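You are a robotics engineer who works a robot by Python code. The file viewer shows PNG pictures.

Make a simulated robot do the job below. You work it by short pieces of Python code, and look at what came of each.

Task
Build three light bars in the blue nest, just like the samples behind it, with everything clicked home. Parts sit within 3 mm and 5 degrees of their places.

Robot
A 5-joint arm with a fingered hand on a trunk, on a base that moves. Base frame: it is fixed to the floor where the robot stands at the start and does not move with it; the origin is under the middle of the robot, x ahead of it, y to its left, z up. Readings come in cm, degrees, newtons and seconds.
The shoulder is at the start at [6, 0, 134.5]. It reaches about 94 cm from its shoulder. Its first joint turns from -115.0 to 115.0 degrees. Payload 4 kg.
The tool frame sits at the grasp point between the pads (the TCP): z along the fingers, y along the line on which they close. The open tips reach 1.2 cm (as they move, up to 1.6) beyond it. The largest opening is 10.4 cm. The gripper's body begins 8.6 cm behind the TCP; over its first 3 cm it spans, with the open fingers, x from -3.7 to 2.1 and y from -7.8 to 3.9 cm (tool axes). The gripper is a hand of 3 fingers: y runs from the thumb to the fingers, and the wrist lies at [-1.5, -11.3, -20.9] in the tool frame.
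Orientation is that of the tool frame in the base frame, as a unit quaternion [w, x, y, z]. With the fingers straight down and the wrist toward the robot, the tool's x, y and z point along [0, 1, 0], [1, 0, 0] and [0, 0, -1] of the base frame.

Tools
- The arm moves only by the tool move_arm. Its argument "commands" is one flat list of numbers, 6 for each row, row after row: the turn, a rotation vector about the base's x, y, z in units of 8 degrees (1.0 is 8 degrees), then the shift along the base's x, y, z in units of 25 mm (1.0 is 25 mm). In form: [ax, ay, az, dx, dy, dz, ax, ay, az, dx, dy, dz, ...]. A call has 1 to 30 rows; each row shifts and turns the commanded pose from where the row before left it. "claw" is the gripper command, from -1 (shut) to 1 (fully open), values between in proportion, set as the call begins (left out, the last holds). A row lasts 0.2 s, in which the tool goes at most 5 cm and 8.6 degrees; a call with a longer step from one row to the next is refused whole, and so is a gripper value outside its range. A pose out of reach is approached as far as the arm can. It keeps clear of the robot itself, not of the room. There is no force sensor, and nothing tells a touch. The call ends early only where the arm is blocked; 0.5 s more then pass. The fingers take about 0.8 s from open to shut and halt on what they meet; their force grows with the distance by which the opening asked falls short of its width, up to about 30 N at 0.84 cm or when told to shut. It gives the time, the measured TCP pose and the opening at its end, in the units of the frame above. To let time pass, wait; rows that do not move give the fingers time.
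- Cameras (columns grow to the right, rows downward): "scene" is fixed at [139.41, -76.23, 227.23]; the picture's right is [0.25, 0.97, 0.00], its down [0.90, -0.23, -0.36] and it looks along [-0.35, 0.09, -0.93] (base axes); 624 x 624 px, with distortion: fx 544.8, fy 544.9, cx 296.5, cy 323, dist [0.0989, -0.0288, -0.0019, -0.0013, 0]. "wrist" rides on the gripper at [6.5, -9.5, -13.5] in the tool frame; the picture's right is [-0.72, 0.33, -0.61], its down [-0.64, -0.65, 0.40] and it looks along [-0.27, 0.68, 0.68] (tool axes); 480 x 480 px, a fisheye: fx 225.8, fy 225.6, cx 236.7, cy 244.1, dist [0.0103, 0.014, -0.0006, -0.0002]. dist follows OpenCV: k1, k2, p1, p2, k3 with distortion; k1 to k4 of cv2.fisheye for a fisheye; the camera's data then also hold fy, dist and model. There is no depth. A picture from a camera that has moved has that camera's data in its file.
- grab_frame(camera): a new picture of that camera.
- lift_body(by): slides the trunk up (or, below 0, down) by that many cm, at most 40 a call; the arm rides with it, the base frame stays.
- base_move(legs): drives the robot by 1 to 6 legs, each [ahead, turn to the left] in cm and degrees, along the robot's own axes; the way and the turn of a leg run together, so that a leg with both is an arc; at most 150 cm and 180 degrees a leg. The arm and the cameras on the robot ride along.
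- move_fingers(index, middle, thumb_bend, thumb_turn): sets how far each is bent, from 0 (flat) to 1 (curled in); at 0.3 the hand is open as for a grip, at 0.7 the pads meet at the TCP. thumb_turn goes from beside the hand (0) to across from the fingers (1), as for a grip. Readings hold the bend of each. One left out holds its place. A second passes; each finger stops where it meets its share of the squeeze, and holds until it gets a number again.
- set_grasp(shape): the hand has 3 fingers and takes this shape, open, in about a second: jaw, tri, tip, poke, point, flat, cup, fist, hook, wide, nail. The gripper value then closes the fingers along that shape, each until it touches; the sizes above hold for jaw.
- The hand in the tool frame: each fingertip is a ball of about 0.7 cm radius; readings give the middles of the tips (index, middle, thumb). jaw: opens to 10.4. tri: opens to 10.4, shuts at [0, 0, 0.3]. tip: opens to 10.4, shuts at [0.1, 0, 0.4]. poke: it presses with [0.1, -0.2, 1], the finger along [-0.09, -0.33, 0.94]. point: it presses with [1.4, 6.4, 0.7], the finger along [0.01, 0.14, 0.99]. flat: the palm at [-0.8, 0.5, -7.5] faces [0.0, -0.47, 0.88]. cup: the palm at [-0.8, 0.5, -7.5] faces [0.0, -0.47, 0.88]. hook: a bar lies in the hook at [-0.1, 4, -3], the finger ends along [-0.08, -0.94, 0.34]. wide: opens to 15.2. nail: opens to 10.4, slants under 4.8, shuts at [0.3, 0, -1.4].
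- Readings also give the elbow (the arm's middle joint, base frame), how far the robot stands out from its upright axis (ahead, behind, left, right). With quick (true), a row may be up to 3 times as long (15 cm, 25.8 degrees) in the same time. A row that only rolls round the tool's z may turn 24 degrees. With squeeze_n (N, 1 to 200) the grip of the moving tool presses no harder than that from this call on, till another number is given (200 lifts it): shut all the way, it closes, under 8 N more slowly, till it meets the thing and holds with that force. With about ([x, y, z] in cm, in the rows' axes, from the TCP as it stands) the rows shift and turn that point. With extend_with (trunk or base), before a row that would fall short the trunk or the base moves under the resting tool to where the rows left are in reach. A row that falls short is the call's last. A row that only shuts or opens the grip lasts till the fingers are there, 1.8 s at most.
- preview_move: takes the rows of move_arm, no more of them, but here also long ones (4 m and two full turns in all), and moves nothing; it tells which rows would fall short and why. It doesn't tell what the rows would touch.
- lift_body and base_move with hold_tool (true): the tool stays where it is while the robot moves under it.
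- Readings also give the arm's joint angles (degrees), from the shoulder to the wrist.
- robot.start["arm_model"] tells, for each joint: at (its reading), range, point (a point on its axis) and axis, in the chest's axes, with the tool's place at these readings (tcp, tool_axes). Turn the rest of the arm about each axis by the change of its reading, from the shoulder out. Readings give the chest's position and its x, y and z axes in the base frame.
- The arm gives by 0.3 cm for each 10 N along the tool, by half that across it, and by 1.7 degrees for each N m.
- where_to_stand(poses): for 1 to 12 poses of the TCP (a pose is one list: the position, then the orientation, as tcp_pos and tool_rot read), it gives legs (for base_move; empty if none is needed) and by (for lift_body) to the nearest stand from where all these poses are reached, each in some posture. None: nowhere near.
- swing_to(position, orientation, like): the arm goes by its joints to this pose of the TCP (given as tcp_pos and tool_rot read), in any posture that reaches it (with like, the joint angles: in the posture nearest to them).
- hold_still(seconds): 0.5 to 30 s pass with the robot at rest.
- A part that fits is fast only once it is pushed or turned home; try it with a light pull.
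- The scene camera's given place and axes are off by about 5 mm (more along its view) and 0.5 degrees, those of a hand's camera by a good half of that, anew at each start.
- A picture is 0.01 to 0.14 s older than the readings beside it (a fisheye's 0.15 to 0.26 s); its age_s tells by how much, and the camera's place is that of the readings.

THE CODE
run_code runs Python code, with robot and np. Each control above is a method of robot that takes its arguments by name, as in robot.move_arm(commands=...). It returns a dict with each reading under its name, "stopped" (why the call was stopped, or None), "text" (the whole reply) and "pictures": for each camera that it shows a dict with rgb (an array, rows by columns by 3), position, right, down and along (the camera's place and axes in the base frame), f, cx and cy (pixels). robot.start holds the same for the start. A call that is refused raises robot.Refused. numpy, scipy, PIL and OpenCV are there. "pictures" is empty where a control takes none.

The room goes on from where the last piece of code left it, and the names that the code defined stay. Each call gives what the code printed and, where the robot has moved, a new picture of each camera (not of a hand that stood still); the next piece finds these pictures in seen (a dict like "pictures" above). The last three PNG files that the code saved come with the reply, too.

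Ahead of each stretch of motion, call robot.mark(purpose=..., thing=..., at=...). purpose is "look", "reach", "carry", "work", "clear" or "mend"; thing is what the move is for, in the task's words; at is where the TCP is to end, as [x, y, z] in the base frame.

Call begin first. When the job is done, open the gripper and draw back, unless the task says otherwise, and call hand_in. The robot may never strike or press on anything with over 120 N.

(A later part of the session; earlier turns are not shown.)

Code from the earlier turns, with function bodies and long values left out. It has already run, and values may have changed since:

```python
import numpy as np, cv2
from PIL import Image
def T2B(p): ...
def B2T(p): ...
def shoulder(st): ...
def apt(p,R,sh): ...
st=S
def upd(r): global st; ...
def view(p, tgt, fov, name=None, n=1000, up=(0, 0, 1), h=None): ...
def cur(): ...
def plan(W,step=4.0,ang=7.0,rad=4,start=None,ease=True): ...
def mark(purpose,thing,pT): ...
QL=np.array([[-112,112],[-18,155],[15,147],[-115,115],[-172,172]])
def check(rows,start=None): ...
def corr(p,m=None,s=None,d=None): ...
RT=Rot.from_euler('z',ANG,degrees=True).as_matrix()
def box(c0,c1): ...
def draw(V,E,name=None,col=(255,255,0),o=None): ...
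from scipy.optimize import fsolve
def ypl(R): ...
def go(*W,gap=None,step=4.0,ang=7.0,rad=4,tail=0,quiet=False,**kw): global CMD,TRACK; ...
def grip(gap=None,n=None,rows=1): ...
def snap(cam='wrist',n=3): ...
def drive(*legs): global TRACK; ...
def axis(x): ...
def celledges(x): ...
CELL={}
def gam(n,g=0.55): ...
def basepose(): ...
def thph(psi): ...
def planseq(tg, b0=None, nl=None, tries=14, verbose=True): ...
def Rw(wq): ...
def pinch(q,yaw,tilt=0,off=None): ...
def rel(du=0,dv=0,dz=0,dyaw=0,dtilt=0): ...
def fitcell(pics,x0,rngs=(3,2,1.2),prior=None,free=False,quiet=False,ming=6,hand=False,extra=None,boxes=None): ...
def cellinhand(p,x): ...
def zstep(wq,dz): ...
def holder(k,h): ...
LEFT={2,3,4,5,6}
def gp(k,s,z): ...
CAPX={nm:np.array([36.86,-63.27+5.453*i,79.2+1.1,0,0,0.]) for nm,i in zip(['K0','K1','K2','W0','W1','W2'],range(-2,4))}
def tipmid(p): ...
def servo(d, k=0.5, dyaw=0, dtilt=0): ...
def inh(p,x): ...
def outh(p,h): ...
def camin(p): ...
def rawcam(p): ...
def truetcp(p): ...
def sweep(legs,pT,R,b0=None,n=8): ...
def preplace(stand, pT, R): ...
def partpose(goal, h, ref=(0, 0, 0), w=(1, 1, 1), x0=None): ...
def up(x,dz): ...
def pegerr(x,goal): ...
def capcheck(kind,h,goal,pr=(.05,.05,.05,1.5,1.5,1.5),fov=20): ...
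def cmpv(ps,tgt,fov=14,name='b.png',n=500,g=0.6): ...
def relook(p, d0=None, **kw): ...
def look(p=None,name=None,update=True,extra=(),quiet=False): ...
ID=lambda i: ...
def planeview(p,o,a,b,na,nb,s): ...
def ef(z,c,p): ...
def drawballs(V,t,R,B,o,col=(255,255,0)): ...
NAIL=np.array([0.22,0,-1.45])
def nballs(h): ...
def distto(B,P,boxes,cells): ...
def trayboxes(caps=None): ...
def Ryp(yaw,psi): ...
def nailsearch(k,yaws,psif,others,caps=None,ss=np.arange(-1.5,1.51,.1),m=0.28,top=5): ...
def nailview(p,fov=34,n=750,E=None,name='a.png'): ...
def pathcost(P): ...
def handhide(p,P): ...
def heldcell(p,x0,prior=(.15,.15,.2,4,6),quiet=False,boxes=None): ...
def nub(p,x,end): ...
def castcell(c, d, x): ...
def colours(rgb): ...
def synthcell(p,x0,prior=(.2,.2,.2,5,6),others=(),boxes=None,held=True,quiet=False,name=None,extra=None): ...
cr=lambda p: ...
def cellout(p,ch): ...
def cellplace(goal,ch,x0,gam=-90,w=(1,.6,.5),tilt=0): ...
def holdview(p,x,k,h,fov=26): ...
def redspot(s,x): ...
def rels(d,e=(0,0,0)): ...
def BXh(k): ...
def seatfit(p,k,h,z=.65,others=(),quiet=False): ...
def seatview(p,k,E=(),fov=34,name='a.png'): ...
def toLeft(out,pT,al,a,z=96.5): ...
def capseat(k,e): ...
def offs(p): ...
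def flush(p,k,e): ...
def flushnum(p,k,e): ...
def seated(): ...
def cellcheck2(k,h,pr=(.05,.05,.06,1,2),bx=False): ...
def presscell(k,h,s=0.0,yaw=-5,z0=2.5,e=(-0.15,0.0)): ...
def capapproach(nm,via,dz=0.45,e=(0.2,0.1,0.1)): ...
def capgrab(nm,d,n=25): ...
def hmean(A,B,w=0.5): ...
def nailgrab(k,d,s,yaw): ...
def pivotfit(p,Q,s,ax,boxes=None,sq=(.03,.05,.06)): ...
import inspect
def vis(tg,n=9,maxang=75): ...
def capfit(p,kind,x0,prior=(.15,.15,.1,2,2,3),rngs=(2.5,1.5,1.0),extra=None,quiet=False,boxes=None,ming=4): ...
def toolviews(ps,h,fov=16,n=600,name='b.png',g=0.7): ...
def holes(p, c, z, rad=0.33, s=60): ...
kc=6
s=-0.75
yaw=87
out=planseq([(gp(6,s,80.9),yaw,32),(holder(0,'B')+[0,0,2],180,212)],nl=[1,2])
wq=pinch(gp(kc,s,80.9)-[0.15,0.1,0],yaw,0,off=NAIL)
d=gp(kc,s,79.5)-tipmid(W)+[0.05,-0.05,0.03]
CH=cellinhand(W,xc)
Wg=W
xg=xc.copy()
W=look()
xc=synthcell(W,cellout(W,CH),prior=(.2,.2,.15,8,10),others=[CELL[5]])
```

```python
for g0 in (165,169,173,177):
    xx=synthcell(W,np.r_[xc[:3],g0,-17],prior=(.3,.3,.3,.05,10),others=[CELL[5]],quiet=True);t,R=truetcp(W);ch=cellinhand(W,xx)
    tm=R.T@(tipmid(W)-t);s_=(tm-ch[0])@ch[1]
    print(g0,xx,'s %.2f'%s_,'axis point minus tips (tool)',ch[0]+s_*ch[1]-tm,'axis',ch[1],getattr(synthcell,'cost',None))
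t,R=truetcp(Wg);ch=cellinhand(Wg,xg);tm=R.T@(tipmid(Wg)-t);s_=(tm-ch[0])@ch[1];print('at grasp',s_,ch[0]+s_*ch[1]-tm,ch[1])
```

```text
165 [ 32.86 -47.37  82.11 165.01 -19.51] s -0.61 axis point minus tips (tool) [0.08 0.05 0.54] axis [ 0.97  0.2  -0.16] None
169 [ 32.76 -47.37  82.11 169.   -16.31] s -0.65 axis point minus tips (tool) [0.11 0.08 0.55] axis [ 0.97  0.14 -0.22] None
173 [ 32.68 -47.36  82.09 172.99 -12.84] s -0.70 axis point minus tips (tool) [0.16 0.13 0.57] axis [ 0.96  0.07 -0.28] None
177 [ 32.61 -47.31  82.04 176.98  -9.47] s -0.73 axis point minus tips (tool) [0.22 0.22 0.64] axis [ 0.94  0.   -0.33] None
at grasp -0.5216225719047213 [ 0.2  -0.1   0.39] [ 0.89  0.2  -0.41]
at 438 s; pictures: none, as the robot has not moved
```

```python
S=snap('scene',12)
V=view(corr(S),xc[:3],4.5,n=800,up=T2B(np.array([1.,0,0]))-T2B(np.zeros(3)));o=V['rgb'].copy()
draw(V,celledges(xc),o=o);draw(V,celledges(np.r_[32.61,-47.31,82.04,177,-9.5]),o=o,col=(0,255,255));draw(V,celledges(CELL[5]),o=o)
Image.fromarray(np.hstack([V['rgb'],o])).save('b.png')
for g0 in (165,177):
    xs=synthcell(S,np.r_[xc[:3],g0,-14],prior=(.2,.2,.02,10,.5),others=[CELL[5]],held=False,extra=None)
```

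```text
cell [ 33.05 -47.47  82.14 168.35 -14.14] sd [0.04 0.03 0.02 1.65 0.5 ]
cell [ 32.9  -47.6   82.15 177.01 -14.06] sd [0.05 0.03 0.02 1.64 0.5 ]
at 438 s; pictures: b.png
```

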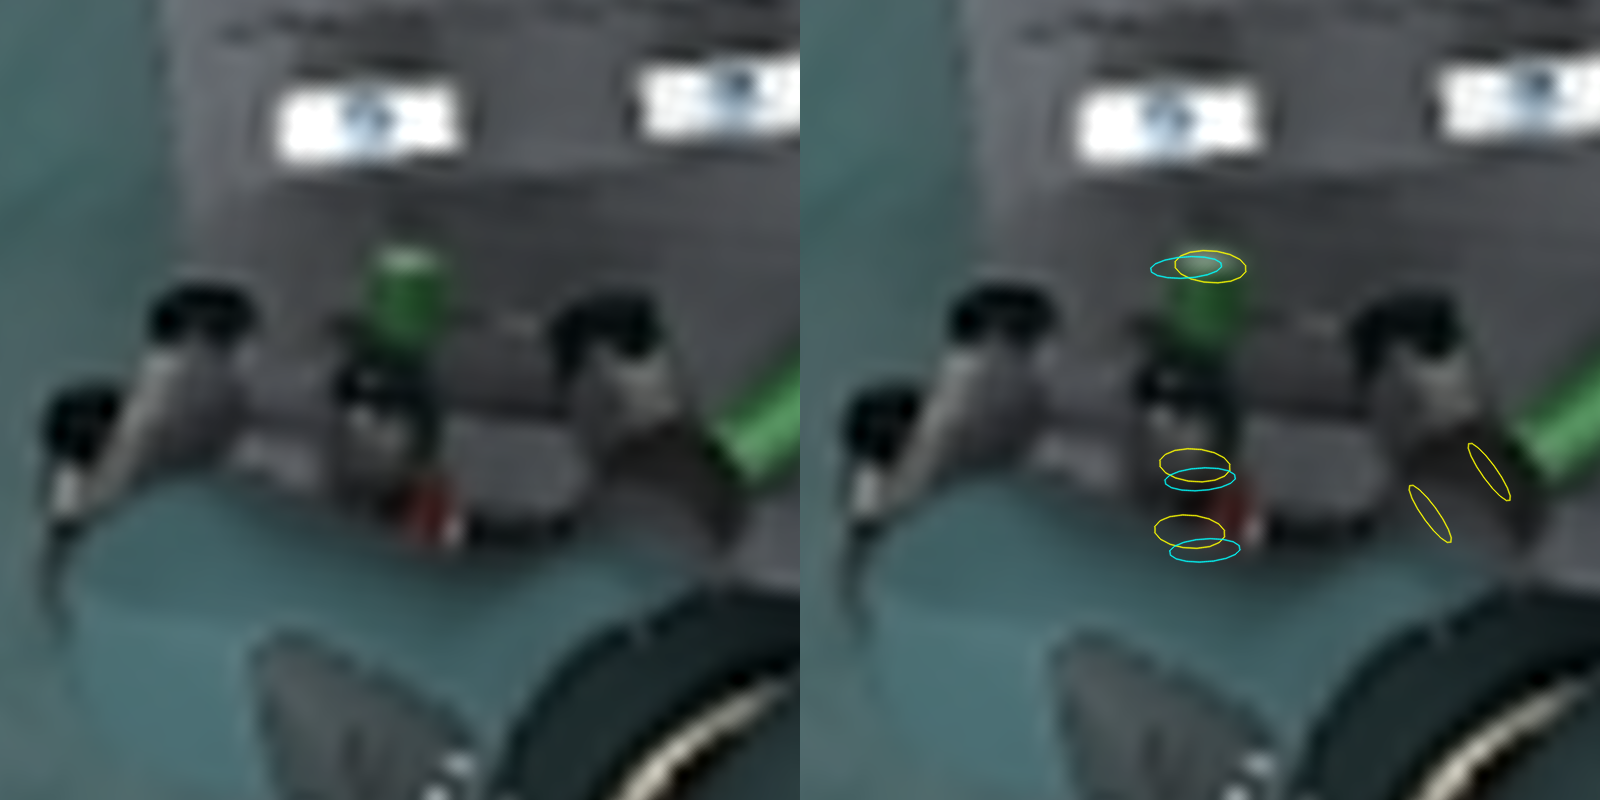

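```python
t,R=truetcp(W)
def exy(z):
    a=axis(z);q=z[:3]-tipmid(W);q-=(q@a)*a;return [(q@R[:,1]-0.03)/0.02]
xc=synthcell(W,np.r_[32.7,-47.4,82.1,172.7,-13],prior=(.3,.3,.3,.1,10),others=[CELL[5]],extra=exy);CH=cellinhand(W,xc);print(CH)
def levelpsi(ch):
    f=lambda z:(lambda a:[np.degrees(np.arcsin(a[2])),(np.degrees(np.arctan2(a[1],a[0]))+90+180)%360-180])(Ryp(z[0],z[1])@ch[1])
    return fsolve(f,[180.,195.])
yp,pp=levelpsi(CH);print(yp,pp)
hh='B';pT=holder(0,hh)+[0,0.6,0.6]
out=planseq([(pT,yp,pp),(CAPX['W1'][:3]+[0,0,.7],0,27)],nl=[2,1])
a=apt(*cur(),shoulder(st))
for z in (90,96):
    S_=sweep(out[0][0],np.r_[B2T(cur()[0])[:2],z],RT.T@cur()[1]);print(z,S_[:,2:].min(0),S_[::4,:2].tolist())
q,S_=toLeft(out,np.r_[18,-62,0],yp-pp,a,z=90)
```

```text
cell [ 32.6  -47.44  82.17 172.66 -13.05] sd [0.02 0.02 0.02 0.1  0.34]
(array([ 1.24, -0.18, -1.11]), array([ 0.96,  0.08, -0.27]))
184.40209599385497 200.03172404661646
cost 102.3
  legs [[-18.4, -31.7], [-41.3, -17.3]] stand [-29.86 -48.46 -91.99] al -16 off 0.00 s 50.4 q 76 pen 0.00
  legs [[-36.7, 3.6]] stand [-29.73 -11.75 -88.41] al -27 off 0.08 s 61.8 q 61 pen 0.00
90 [13.96  0.06  5.76] [[34.46733366223116, -47.24944106424118], [42.520394208282354, -56.018388029639574], [47.875472463387524, -66.65179538203778], [46.52713037386681, -57.60809385398075], [46.55384485676494, -48.46447038976493]]
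96 [15.97  6.06 11.76] [[34.46733366223116, -47.24944106424118], [42.520394208282354, -56.018388029639574], [47.875472463387524, -66.65179538203778], [46.52713037386681, -57.60809385398075], [46.55384485676494, -48.46447038976493]]
[ 25.93 -77.67  90.  ] max u 26.4 [ 4.38 17.21  5.76]
at 438 s; pictures: none, as the robot has not moved
```

```python
p0=B2T(cur()[0]);w1=[p0[0]-4,p0[1]-6,95,a[1],a[2]]
S_=sweep(out[0][0],np.array(w1[:3]),Rw(w1));print(S_[:,2:].min(0),S_[:,0].max())
go(rel(0,0,4),w1,step=3,rad=4)
drive(*out[0][0]);print(basepose(),B2T(cur()[0]),st['finger_gap'])
W=look(update=False);x1=cellout(W,CH);xx=synthcell(W,x1,prior=(.1,.1,.1,1,6));print(x1,cellinhand(W,xx));nailview(W,E=celledges(x1),fov=28)
wq=cellplace(holder(0,hh)+[0,0,2.0],CH,thph(pp));print(np.round(wq,2),ypl(RT@Rw(wq)))
```

```text
[12.88  6.02 10.76] 41.3208396404018
t 439.8 tcp [ 30.48 -53.17  94.96] yaw,tilt,lean [ 86.99  -0.02 -29.02] gap 0.49 rows 7 err [ 0.25  0.07 -0.04] rot [-0.02 -0.06 -0.02]
t 444.4 tcpT [ 39.14 -48.26  94.88] al,th,ph,off [ 5.13 45.64 42.81 -0.02] gap 0.49 shT [-30.39 -53.19 118.52] head -92.13 q [-97.4, 50.2, 0.0, 86.6, 0.0, -2.4, -42.7]
[-30.09 -47.01 -92.13] [ 39.14 -48.26  94.88] 0.49
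W138 d [ 0.17  0.33  0.02 -0.01 -0.03  0.14] sd [0.05 0.03 0.07] holes 0 mad 0.04 bases [[6.81, -60.58, -0.13], [12.65, -60.55, 0.19], [18.45, -60.62, 0.15]]
   true tcp [ 39.46 -47.97  95.01] true-aim [0.27 0.24 0.04] ypl [ 38.04  -0.04 -29.03]
cell [ 38.37 -46.96  95.31 122.92 -22.08] sd [0.05 0.01 0.03 0.66 0.7 ]
[ 38.32 -46.8   95.38 123.53 -13.04] (array([ 1.14, -0.24, -0.99]), array([ 0.99,  0.08, -0.12]))
yaw, pitch, tilt off [-0.13 -0.36 -0.16]
[   6.51  -63.72   80.71  -39.81 -154.01] [-175.73   -0.16  -16.29]
at 444 s; pictures: scene, wrist, a.png
```

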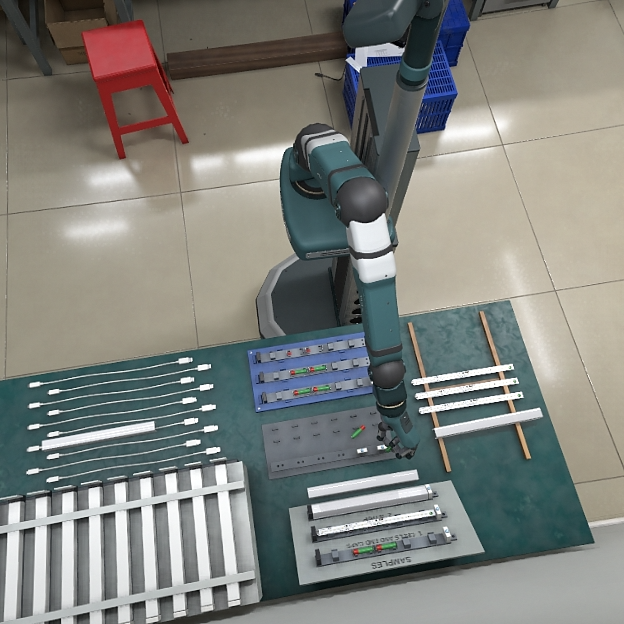

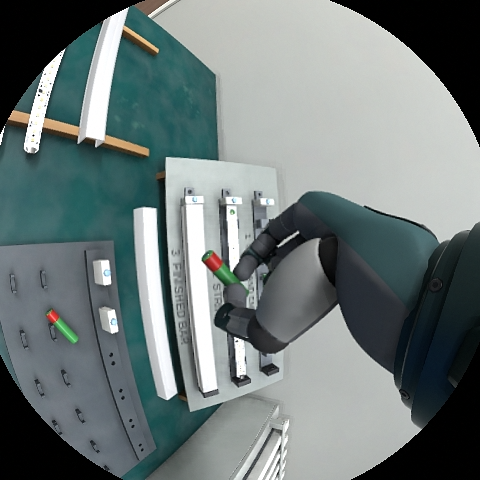

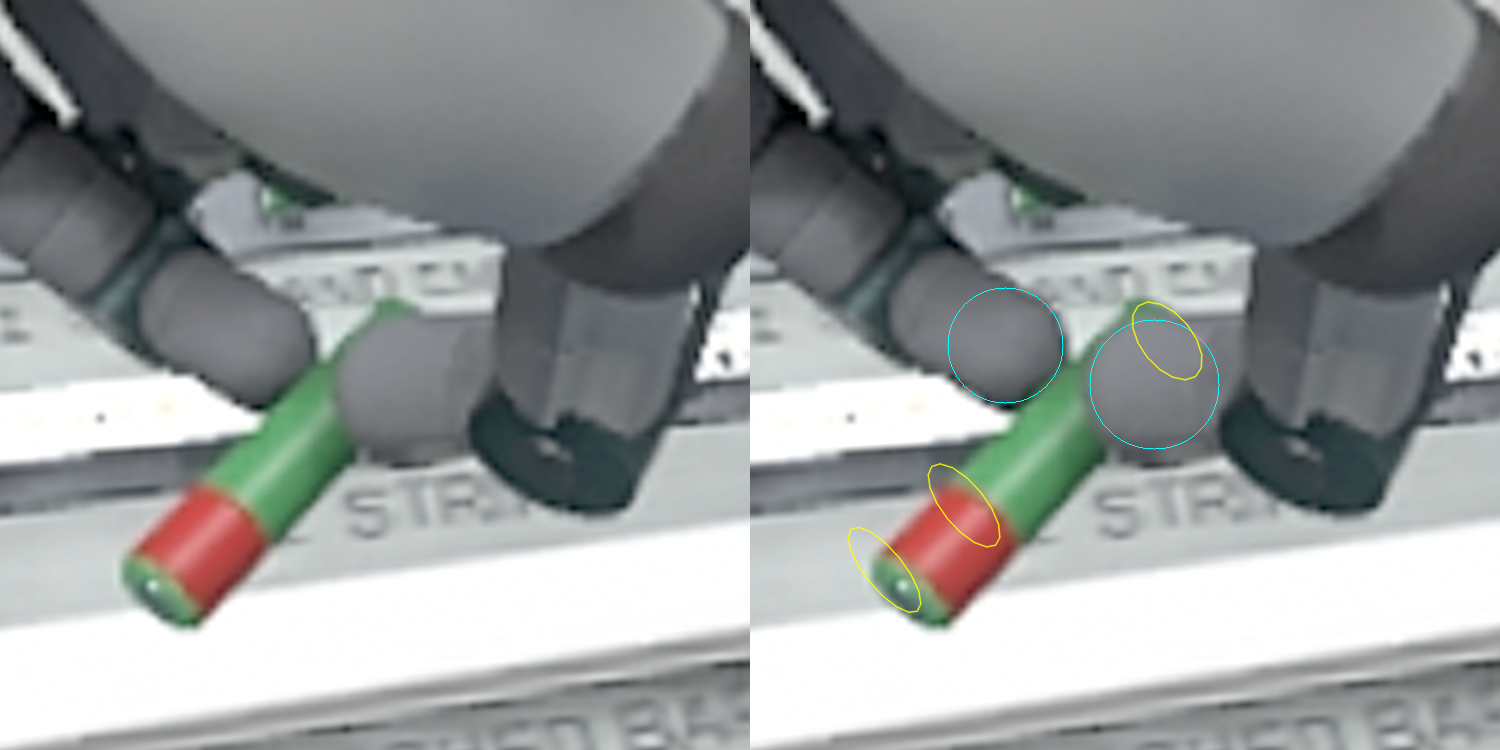

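```python
CH=cellinhand(W,xx);hh='A'
# expect a few more degrees of turning about the pinch
tm=np.array([0.38,-0.27,-1.4]);Q=CH[0]-CH[1]*((CH[0]-tm)@CH[1]);s_=(CH[0]-Q)@CH[1];print(Q,s_)
ax=np.array([1,0.075,-0.04]);ax/=np.linalg.norm(ax);CH=(Q+s_*ax,ax)
wq=cellplace(holder(0,hh)+[-0.05,0.15,2.3],CH,thph(192),w=(1,.05,.5));print(np.round(wq,2),ypl(RT@Rw(wq)))
mark('carry','cell',holder(0,hh)+[0,0.8,0.3])
WP=[[23,-52,95,0,-50],[wq[0]+2,wq[1]+1,89,wq[3],wq[4]],zstep(wq,3),wq]
rows,end=plan(WP,4,8.2,3);Q_=check(rows);print(len(rows));print(np.round(Q_[::4]))
go(*WP,tail=1,rad=3,ang=8.2)
W=look();x1=cellout(W,CH);xc=synthcell(W,x1,prior=(.1,.1,.1,1,8),others=seated());holdview(W,xc,0,hh);print(x1[:3]-holder(0,hh),x1[3:],cellinhand(W,xc))
```

```text
[ 0.44 -0.3  -0.9 ] 0.7062704590939097
yaw, pitch, tilt off [-0.01 -6.44 -0.01]
[   6.42  -58.37   80.99  -37.86 -165.66] [-175.7    -0.01   -8.75]
32
[[-97.  50.  87.  -1. -39.]
 [-95.  47.  87.  16. -12.]
 [-92.  46.  87.  30.  15.]
 [-90.  44.  89.  42.  42.]
 [-88.  44.  93.  50.  70.]
 [-87.  44.  97.  56.  99.]
 [-87.  45.  99.  62. 129.]
 [-87.  49.  99.  68. 159.]]
t 451.9 tcp [  6.32 -58.32  81.22] yaw,tilt,lean [-175.64   -0.02   -8.84] gap 0.02 rows 33 err [-0.1   0.05  0.23] rot [0.1  0.   0.06]
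W139 d [ 0.04 -0.32  0.02 -0.03 -0.    0.09] sd [0.01 0.01 0.01] holes 6 mad 0.11 bases [[6.78, -60.59, -0.13], [12.65, -60.54, 0.17], [18.45, -60.63, 0.12]]
   true tcp [  6.45 -58.47  81.22] true-aim [ 0.02 -0.08  0.27] ypl [-175.64    0.03   -8.72]
cell [  6.85 -58.81  81.67 -92.2  -20.48] sd [0.04 0.03 0.05 0.71 1.02]
cell - holder [0.05 0.97 2.24] yaw,pitch [-92.2  -20.48] gap 0.02
[-0.    0.05  2.53] [-89.96  -6.41] (array([ 0.29, -0.37, -0.5 ]), array([0.97, 0.11, 0.2 ]))
at 452 s; pictures: scene, wrist, a.png
```

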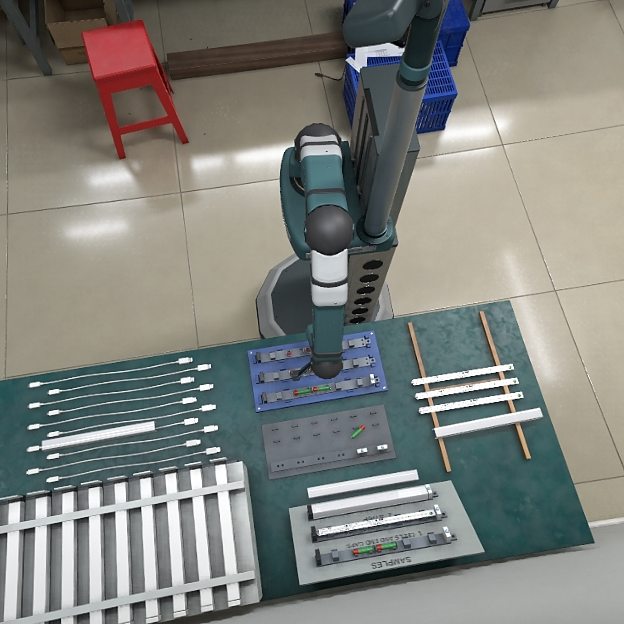

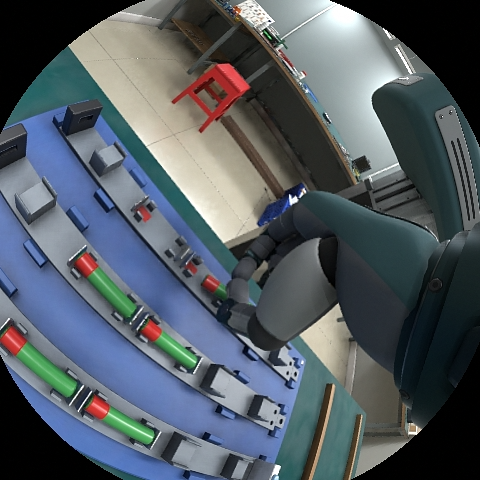

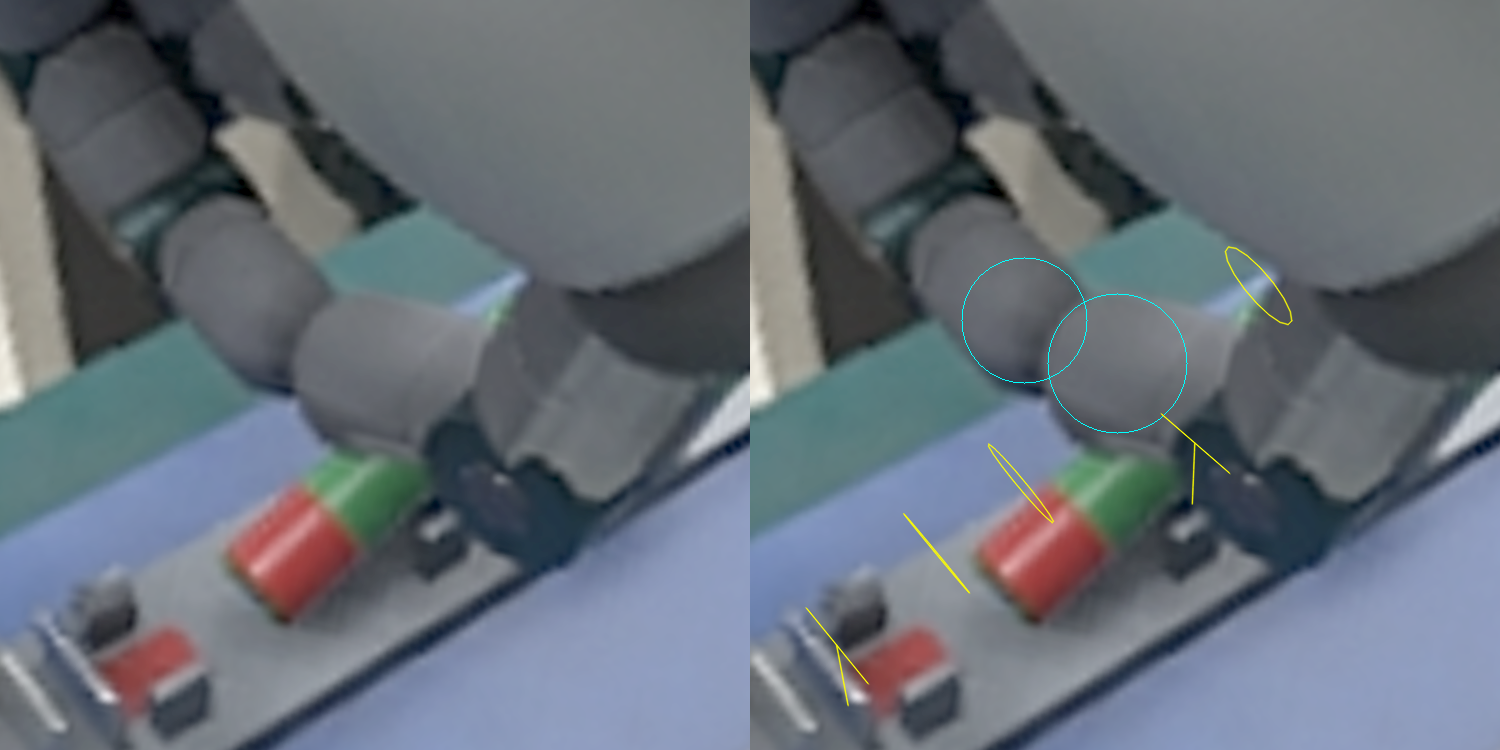

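```python
W=look();c=holder(0,'A')
def synthfree(p,x0,prior,others=(),boxes=None,extra=None,quiet=False):
    # as synthcell, with the hand as an occluder only
    g=dict(globals());src=inspect.getsource(synthcell).replace('if held: a=axis(z)','if False: a=axis(z)');exec(src,g);return g['synthcell'](p,x0,prior=prior,others=others,boxes=boxes,extra=extra,quiet=quiet)
for z0,p0 in ((1.2,-15),(1.5,-20),(0.9,-10)):
    x=np.r_[c+[0,1.9,z0],-90,p0]
    for i in range(2): x=synthfree(W,x,(.3,.5,.4,10,10),others=seated(),quiet=True)
    print(x[:3]-c,x[3:],'red end',x[:3]+2.17*axis(x)-c,'green end',x[:3]-2.17*axis(x)-c)
print(tipmid(W)-c)
V=view(corr(W),c+[0,1.5,1],30,n=900);o=V['rgb'].copy();draw(V,celledges(x),o=o)
for lo,hi in BXh(0): draw(V,box(lo,hi),o=o,col=(0,255,255))
Image.fromarray(np.hstack([V['rgb'],o])).save('a.png');gam('a.png',.7)
S=snap('scene',12);V=view(corr(S),c+[0,1.5,1],5,n=800,up=T2B(np.array([1.,0,0]))-T2B(np.zeros(3)));o=V['rgb'].copy();draw(V,celledges(x),o=o);Image.fromarray(np.hstack([V['rgb'],o])).save('b.png')
```

```text
W140 d [ 0.04 -0.32  0.02 -0.03 -0.    0.09] sd [0.01 0.01 0.01] holes 6 mad 0.12 bases [[6.78, -60.59, -0.13], [12.65, -60.54, 0.18], [18.45, -60.63, 0.1]]
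   true tcp [  6.45 -58.47  81.22] true-aim [ 0.02 -0.08  0.27] ypl [-175.64    0.03   -8.71]
[0.06 1.68 1.33] [-91.02 -24.25] red end [ 0.03 -0.3   0.44] green end [0.1  3.66 2.22]
[0.04 1.68 1.3 ] [-90.25 -23.59] red end [ 0.03 -0.31  0.44] green end [0.05 3.67 2.17]
[0.03 1.73 1.3 ] [-92.6 -26.9] red end [-0.06 -0.21  0.31] green end [0.11 3.66 2.28]
[-0.17  0.77  3.21]
at 452 s; pictures: scene, wrist, a.png, b.png
```

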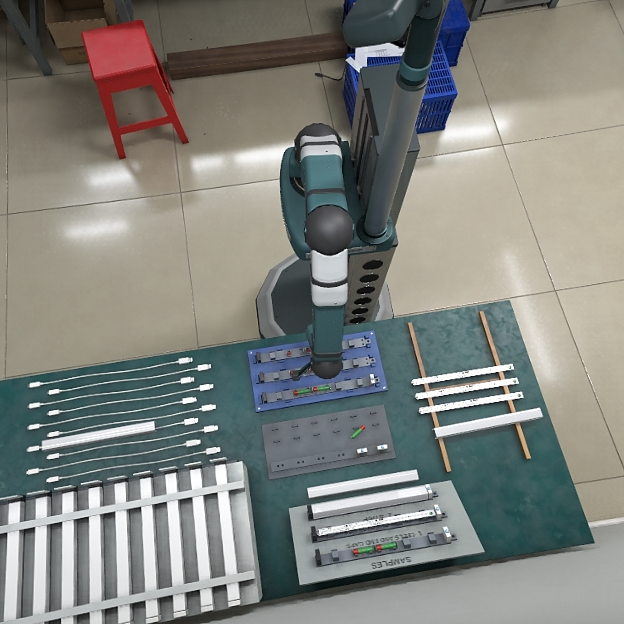

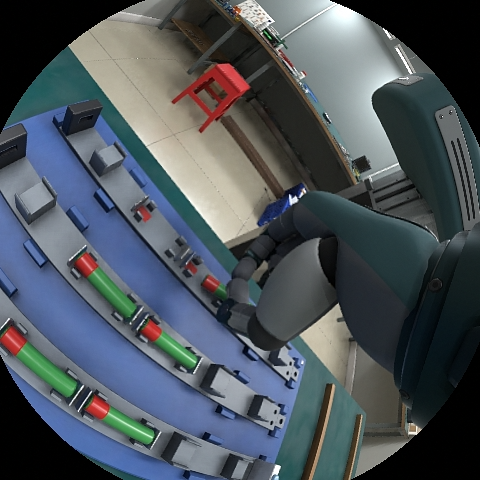

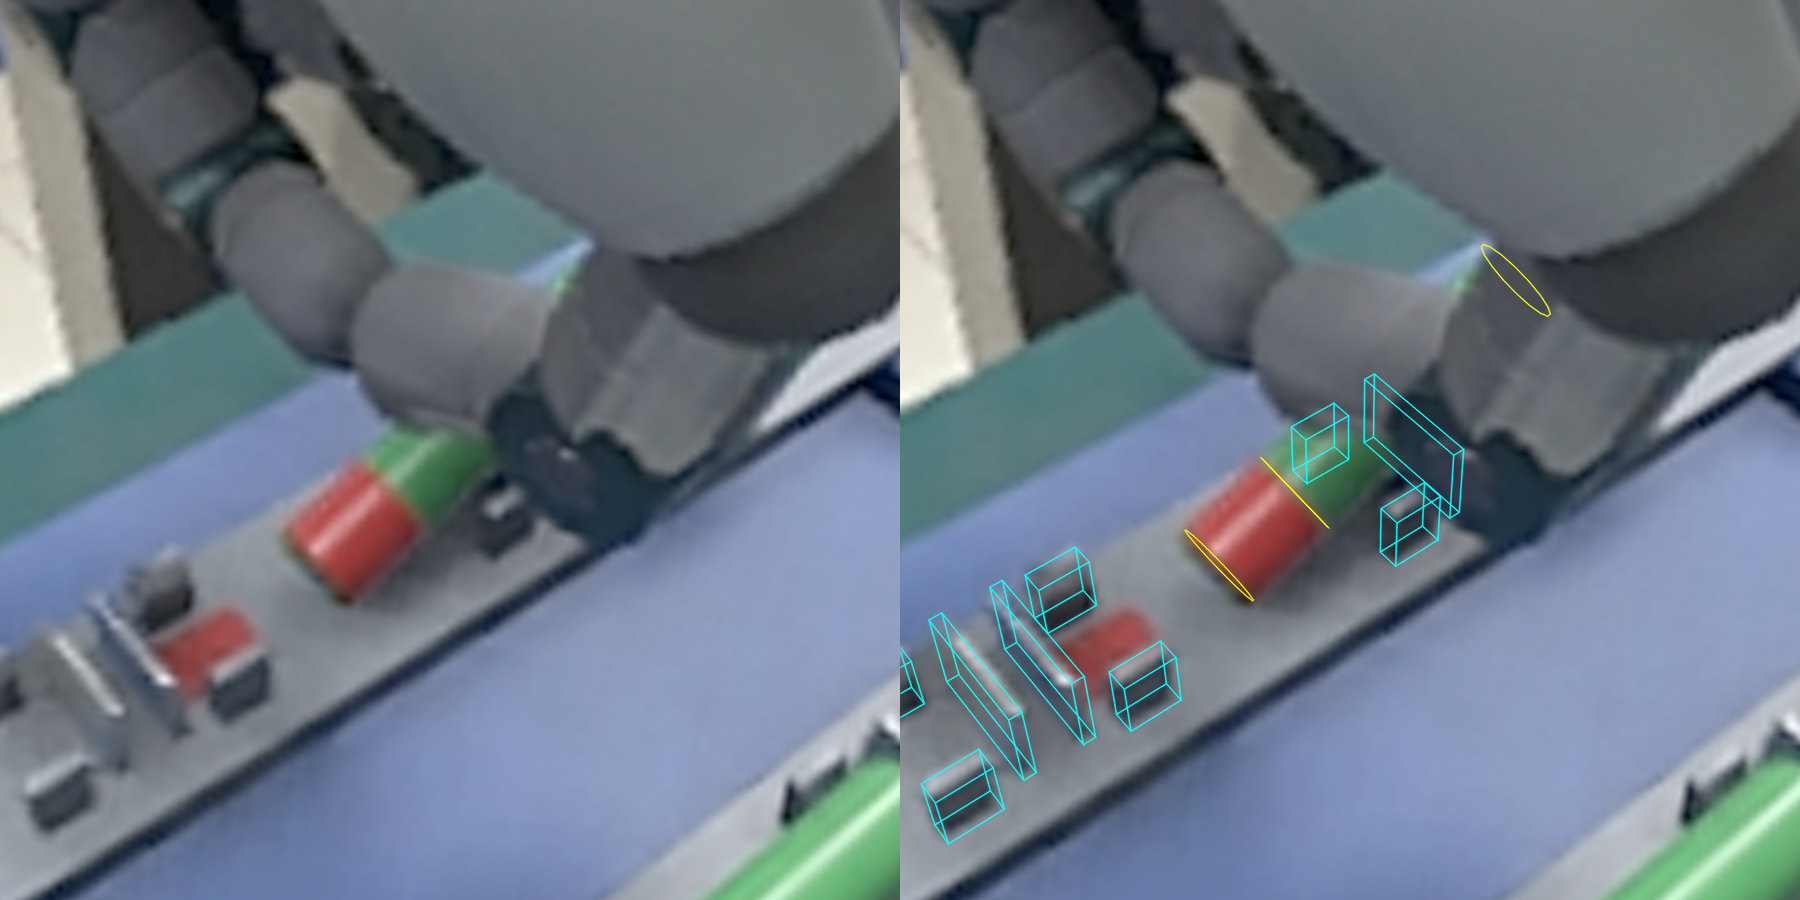

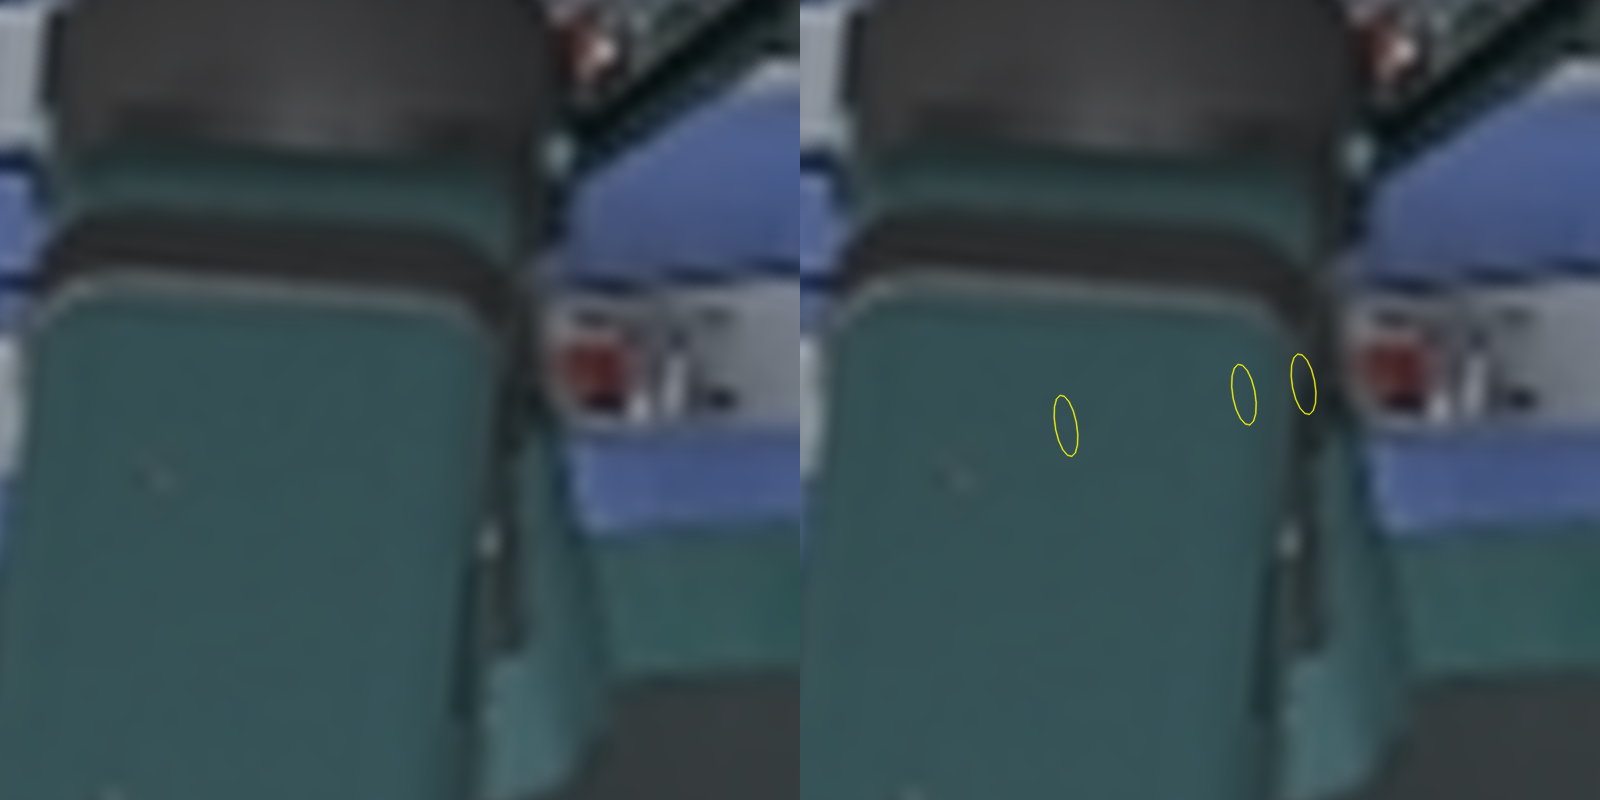

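```python
xf=np.r_[c+[0.05,1.68,1.31],-90.5,-24]
mark('mend','cell',c+[0,1.5,0.3])
d=c+[0.05,1.52,1.74]-tipmid(W);print(d,st['fingertips'])
w1=servo(d,k=0.7,dyaw=-4)
go(zstep(w1,1.5),gap=2.1,tail=1,squeeze_n=30,quiet=True)
W=look(quiet=True);print(tipmid(W)-c,st['fingertips'])
x=synthfree(W,xf,(.2,.3,.2,6,6),others=seated());print(x[:3]-c);holdview(W,x,0,'A')
```

```text
[ 0.22  0.75 -1.47] [[0.39, 0.52, -1.4], [-0.89, -0.44, -5.13], [0.25, -0.77, -1.57]]
Traceback (most recent call last):
  File "code227", line 5, in <module>
    go(zstep(w1,1.5),gap=2.1,tail=1,squeeze_n=30,quiet=True)
    ~~^^^^^^^^^^^^^^^^^^^^^^^^^^^^^^^^^^^^^^^^^^^^^^^^^^^^^^
  File "code22", line 30, in go
    rows,end=plan(W,step,ang,rad,start);check(rows,start)
                                        ~~~~~^^^^^^^^^^^^
  File "code11", line 18, in check
    if (q<QL[:,0]).any() or (q>QL[:,1]).any(): raise RuntimeError('joint limit %s at %s'%(q,B2T(p)))
                                               ^^^^^^^^^^^^^^^^^^^^^^^^^^^^^^^^^^^^^^^^^^^^^^^^^^^^^
RuntimeError: joint limit [-86.91  58.59  97.77  60.84 173.09] at [  6.62 -57.62  81.06]
at 452 s; pictures: scene, wrist
```

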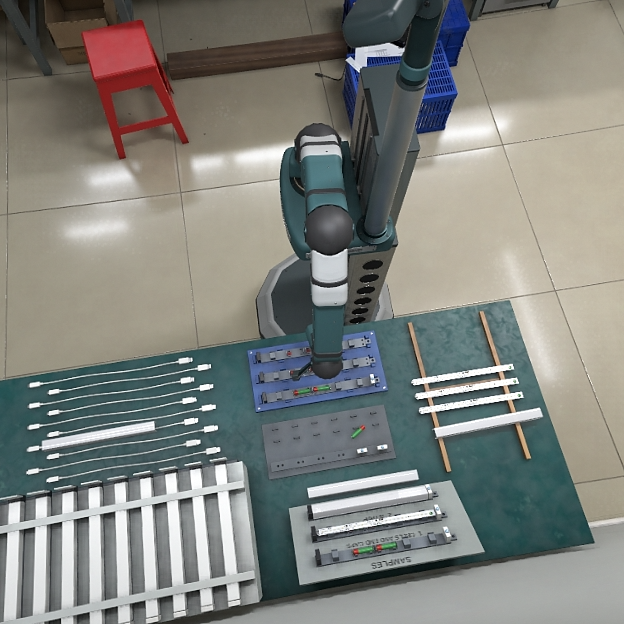

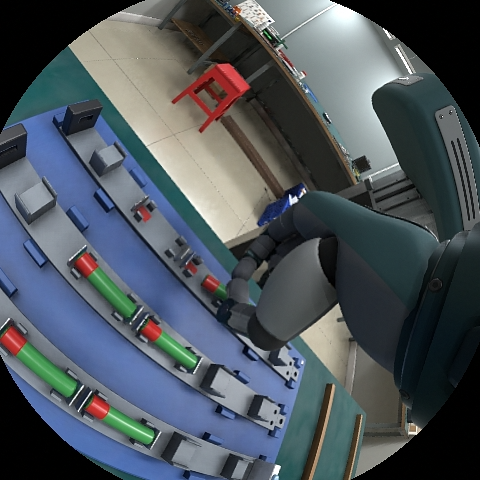

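```python
print(QL)
w1=servo(d,k=0.7,dyaw=-2.2)
go(zstep(w1,1.5),gap=2.1,tail=2,squeeze_n=30)
W=look(quiet=True);print(tipmid(W)-c,st['fingertips'],offs(W))
x=synthfree(W,xf,(.2,.3,.2,6,6),others=seated());print(x[:3]-c);holdview(W,x,0,'A')
```

```text
[[-112  112]
 [ -18  155]
 [  15  147]
 [-115  115]
 [-172  172]]
t 452.7 tcp [  6.56 -57.57  81.17] yaw,tilt,lean [-177.76   -0.18   -5.84] gap 2.12 rows 3 err [-0.05  0.05  0.11] rot [ 0.1  -0.16  0.14]
[-0.08  1.73  3.12] [[0.25, 1.8, -1.34], [-0.86, -0.33, -4.75], [0.27, -1.86, -1.49]] [ 0.05 -0.02  0.11]
cell [  6.72 -58.12  80.54 -92.67 -23.07] sd [0.05 0.04 0.07 1.37 1.83]
[-0.07  1.65  1.11]
cell - holder [-0.07  1.65  1.11] yaw,pitch [-92.67 -23.07] gap 2.12
at 453 s; pictures: scene, wrist, a.png
```

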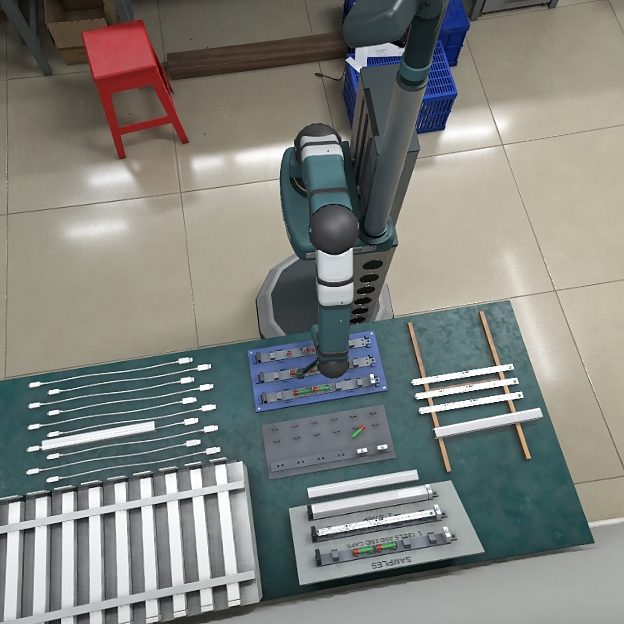

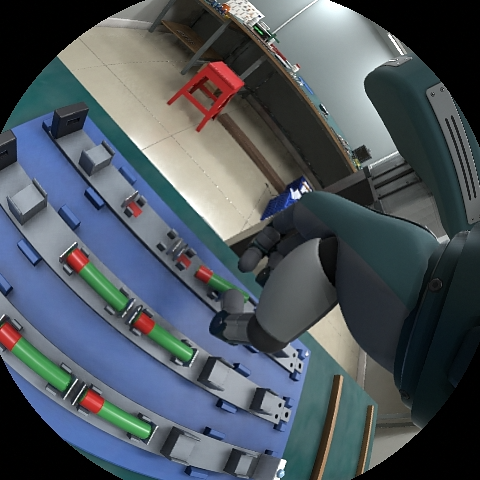

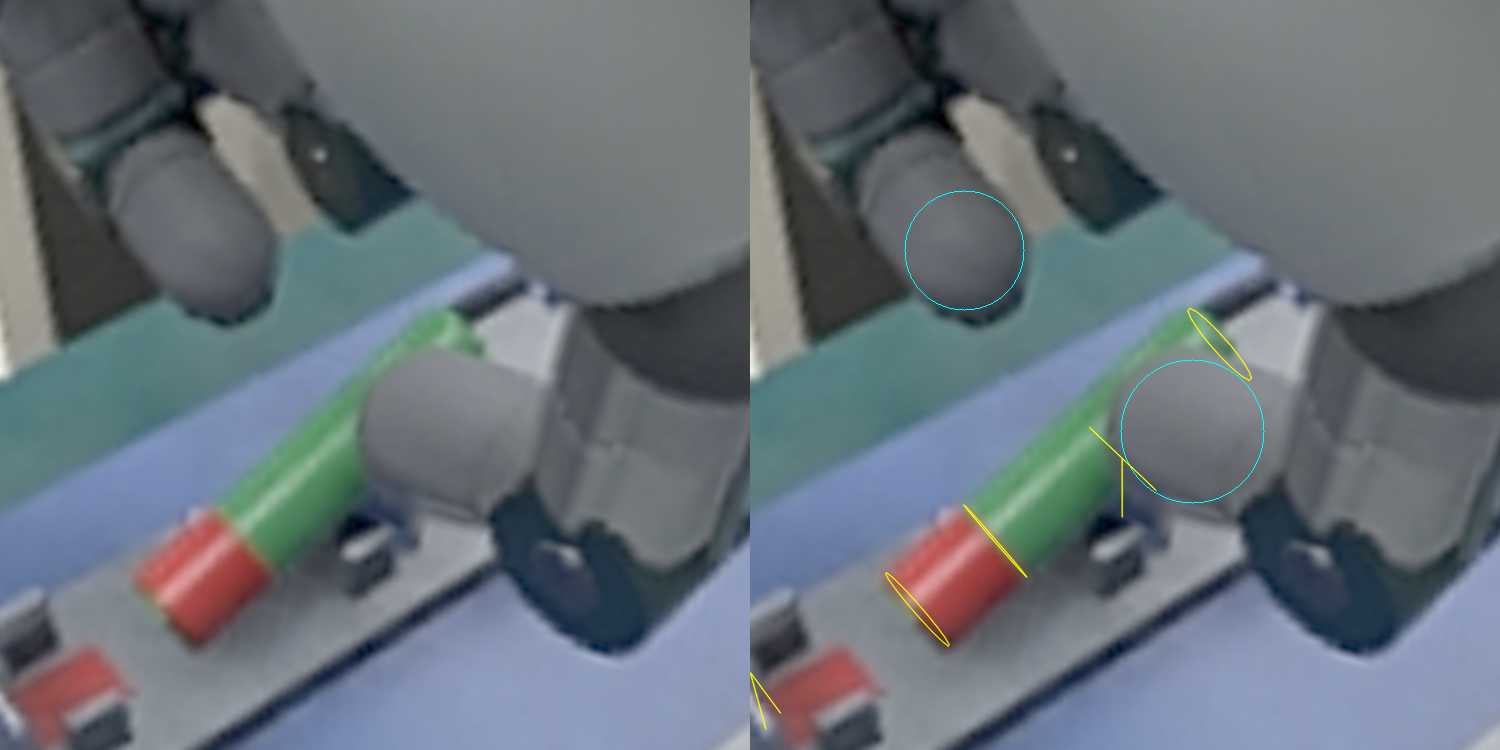

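```python
d=c+[0.05,1.38,1.7]-tipmid(W);print(d)
go(servo(d,k=0.8),step=0.8,tail=2)
W=look(quiet=True);print(tipmid(W)-c,offs(W))
go(rel(0,0,0.0),gap=0,squeeze_n=6,tail=3,quiet=True);grip(n=6)
W=look();xc=synthcell(W,xf,prior=(.15,.2,.06,3,3),others=seated());holdview(W,xc,0,'A');print(tipmid(W)-c,st['fingertips'])
```

```text
[ 0.13 -0.35 -1.42]
t 453.7 tcp [  6.79 -57.91  79.75] yaw,tilt,lean [-178.     -0.08   -6.09] gap 2.13 rows 5 err [0.05 0.05 0.09] rot [-0.06 -0.06 -0.1 ]
[-0.02  1.28  1.8 ] [-0.   -0.12  0.2 ]
t 456.0 tcp [  6.81 -57.9   79.8 ] [-178.     -0.08   -6.09] gap 0.35 bend [0.75, 0.99, 0.5, 1.0] tips [[0.41, 0.68, -1.27], [-0.86, -0.28, -5.6], [0.27, -1.24, -1.49]]
W144 d [ 0.06 -0.19  0.06 -0.07 -0.1   0.18] sd [0.01 0.01 0.01] holes 5 mad 0.12 bases [[6.82, -60.57, 0.0], [12.66, -60.55, 0.15], [18.46, -60.63, 0.1]]
   true tcp [  6.77 -58.08  79.82] true-aim [ 0.04 -0.11  0.16] ypl [-177.96   -0.1    -6.02]
cell [  7.05 -58.2   80.72 -95.35 -24.48] sd [0.03 0.03 0.04 1.35 1.72]
cell - holder [0.25 1.57 1.29] yaw,pitch [-95.35 -24.48] gap 0.35
[0.27 1.23 1.73] [[0.41, 0.68, -1.27], [-0.86, -0.28, -5.6], [0.27, -1.24, -1.49]]
at 456 s; pictures: scene, wrist, a.png
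```

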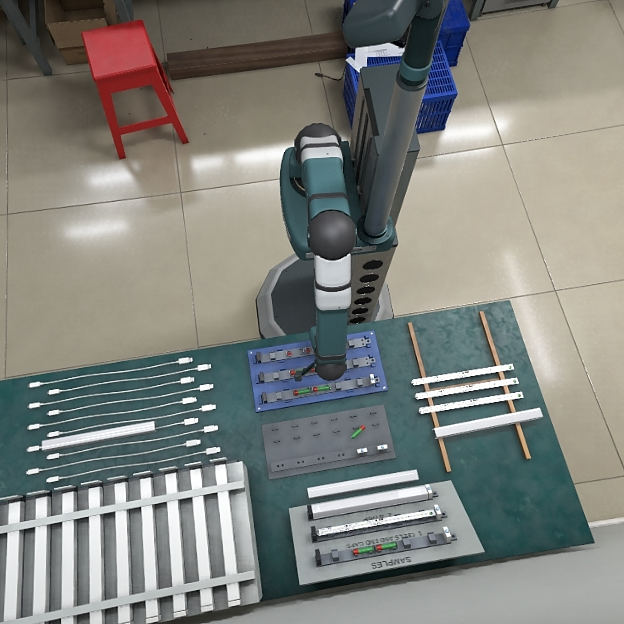

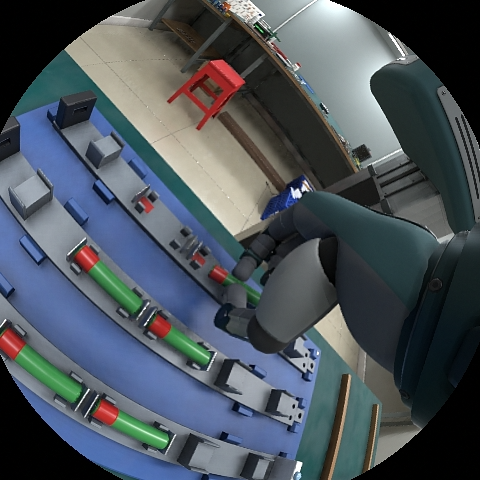

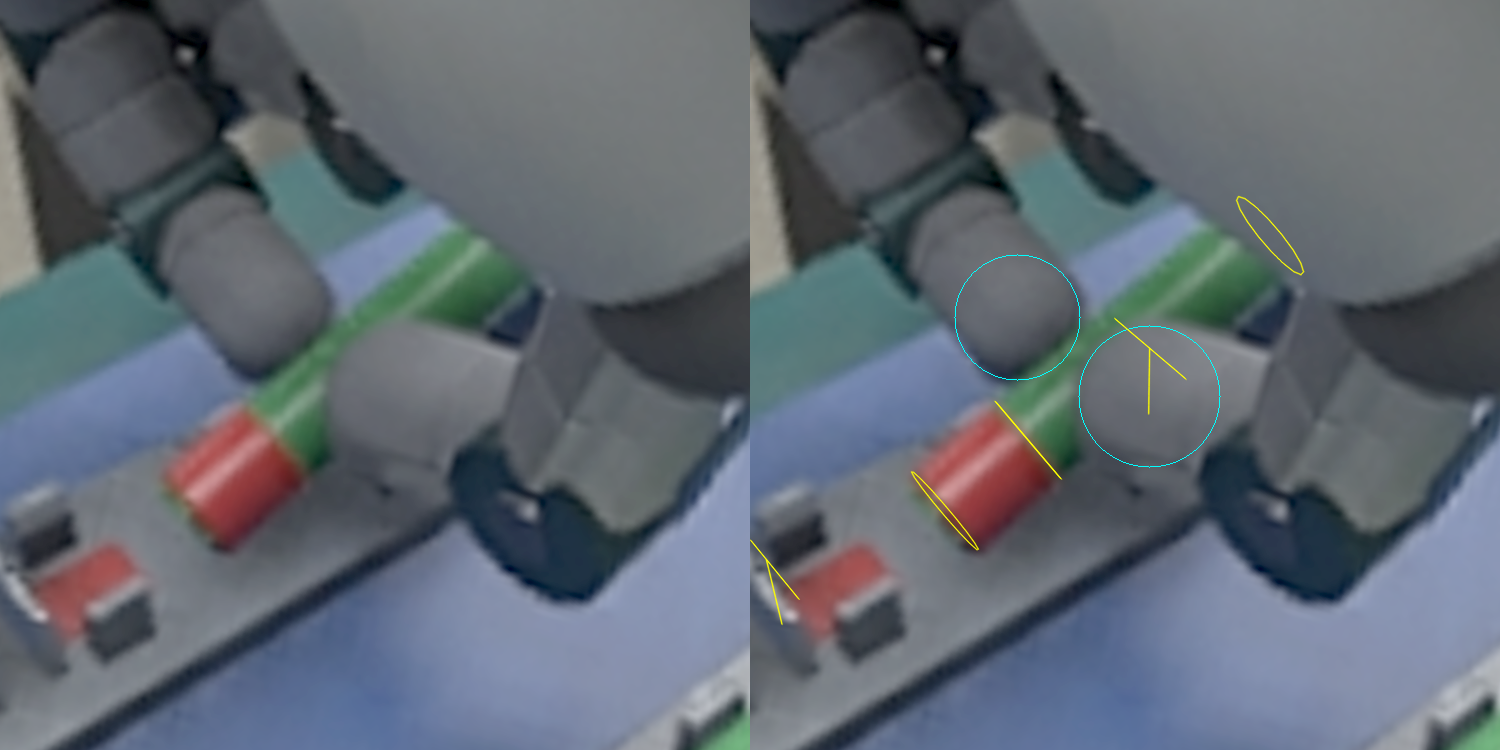

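```python
CH=cellinhand(W,xc);Wg=W
w1=rel(-0.1,-0.1,0.45);w2=rel(-0.2,-1.5,0.35,dyaw=1.5)
go(w1,w2,step=0.4,rad=0.3,tail=2)
W=look();x1=cellout(W,CH);xc=synthcell(W,x1,prior=(.1,.1,.1,2,8),others=seated(),boxes=BXh(0));holdview(W,xc,0,'A');print(x1[:3]-c,x1[3:],tipmid(W)-c,st['fingertips'])
print('red end',xc[:3]+2.17*axis(xc)-c,'green end',xc[:3]-2.17*axis(xc)-c)
```

```text
t 457.8 tcp [  6.49 -59.43  80.04] yaw,tilt,lean [-176.71   -0.17   -9.42] gap 0.35 rows 8 err [-0.04  0.04  0.03] rot [-0.2  -0.17 -0.31]
W145 d [-0.06 -0.02 -0.01 -0.11  0.07  0.07] sd [0.01 0.01 0.01] holes 4 mad 0.09 bases [[6.84, -60.62, -0.02], [12.66, -60.6, 0.13], [18.44, -60.64, 0.1]]
   true tcp [  6.58 -59.57  80.11] true-aim [ 0.06 -0.12  0.12] ypl [-176.52   -0.02   -9.38]
cell [  6.83 -59.75  80.94 -92.8  -26.53] sd [0.04 0.03 0.05 1.39 1.61]
cell - holder [0.01 0.04 1.51] yaw,pitch [-92.8  -26.53] gap 0.35
[0.09 0.03 1.57] [-94.17 -27.8 ] [ 0.11 -0.34  1.99] [[0.41, 0.68, -1.27], [-0.77, -0.36, -5.9], [0.27, -1.24, -1.49]]
red end [-0.05 -1.91  0.54] green end [0.14 1.96 2.48]
at 458 s; pictures: scene, wrist, a.png
```

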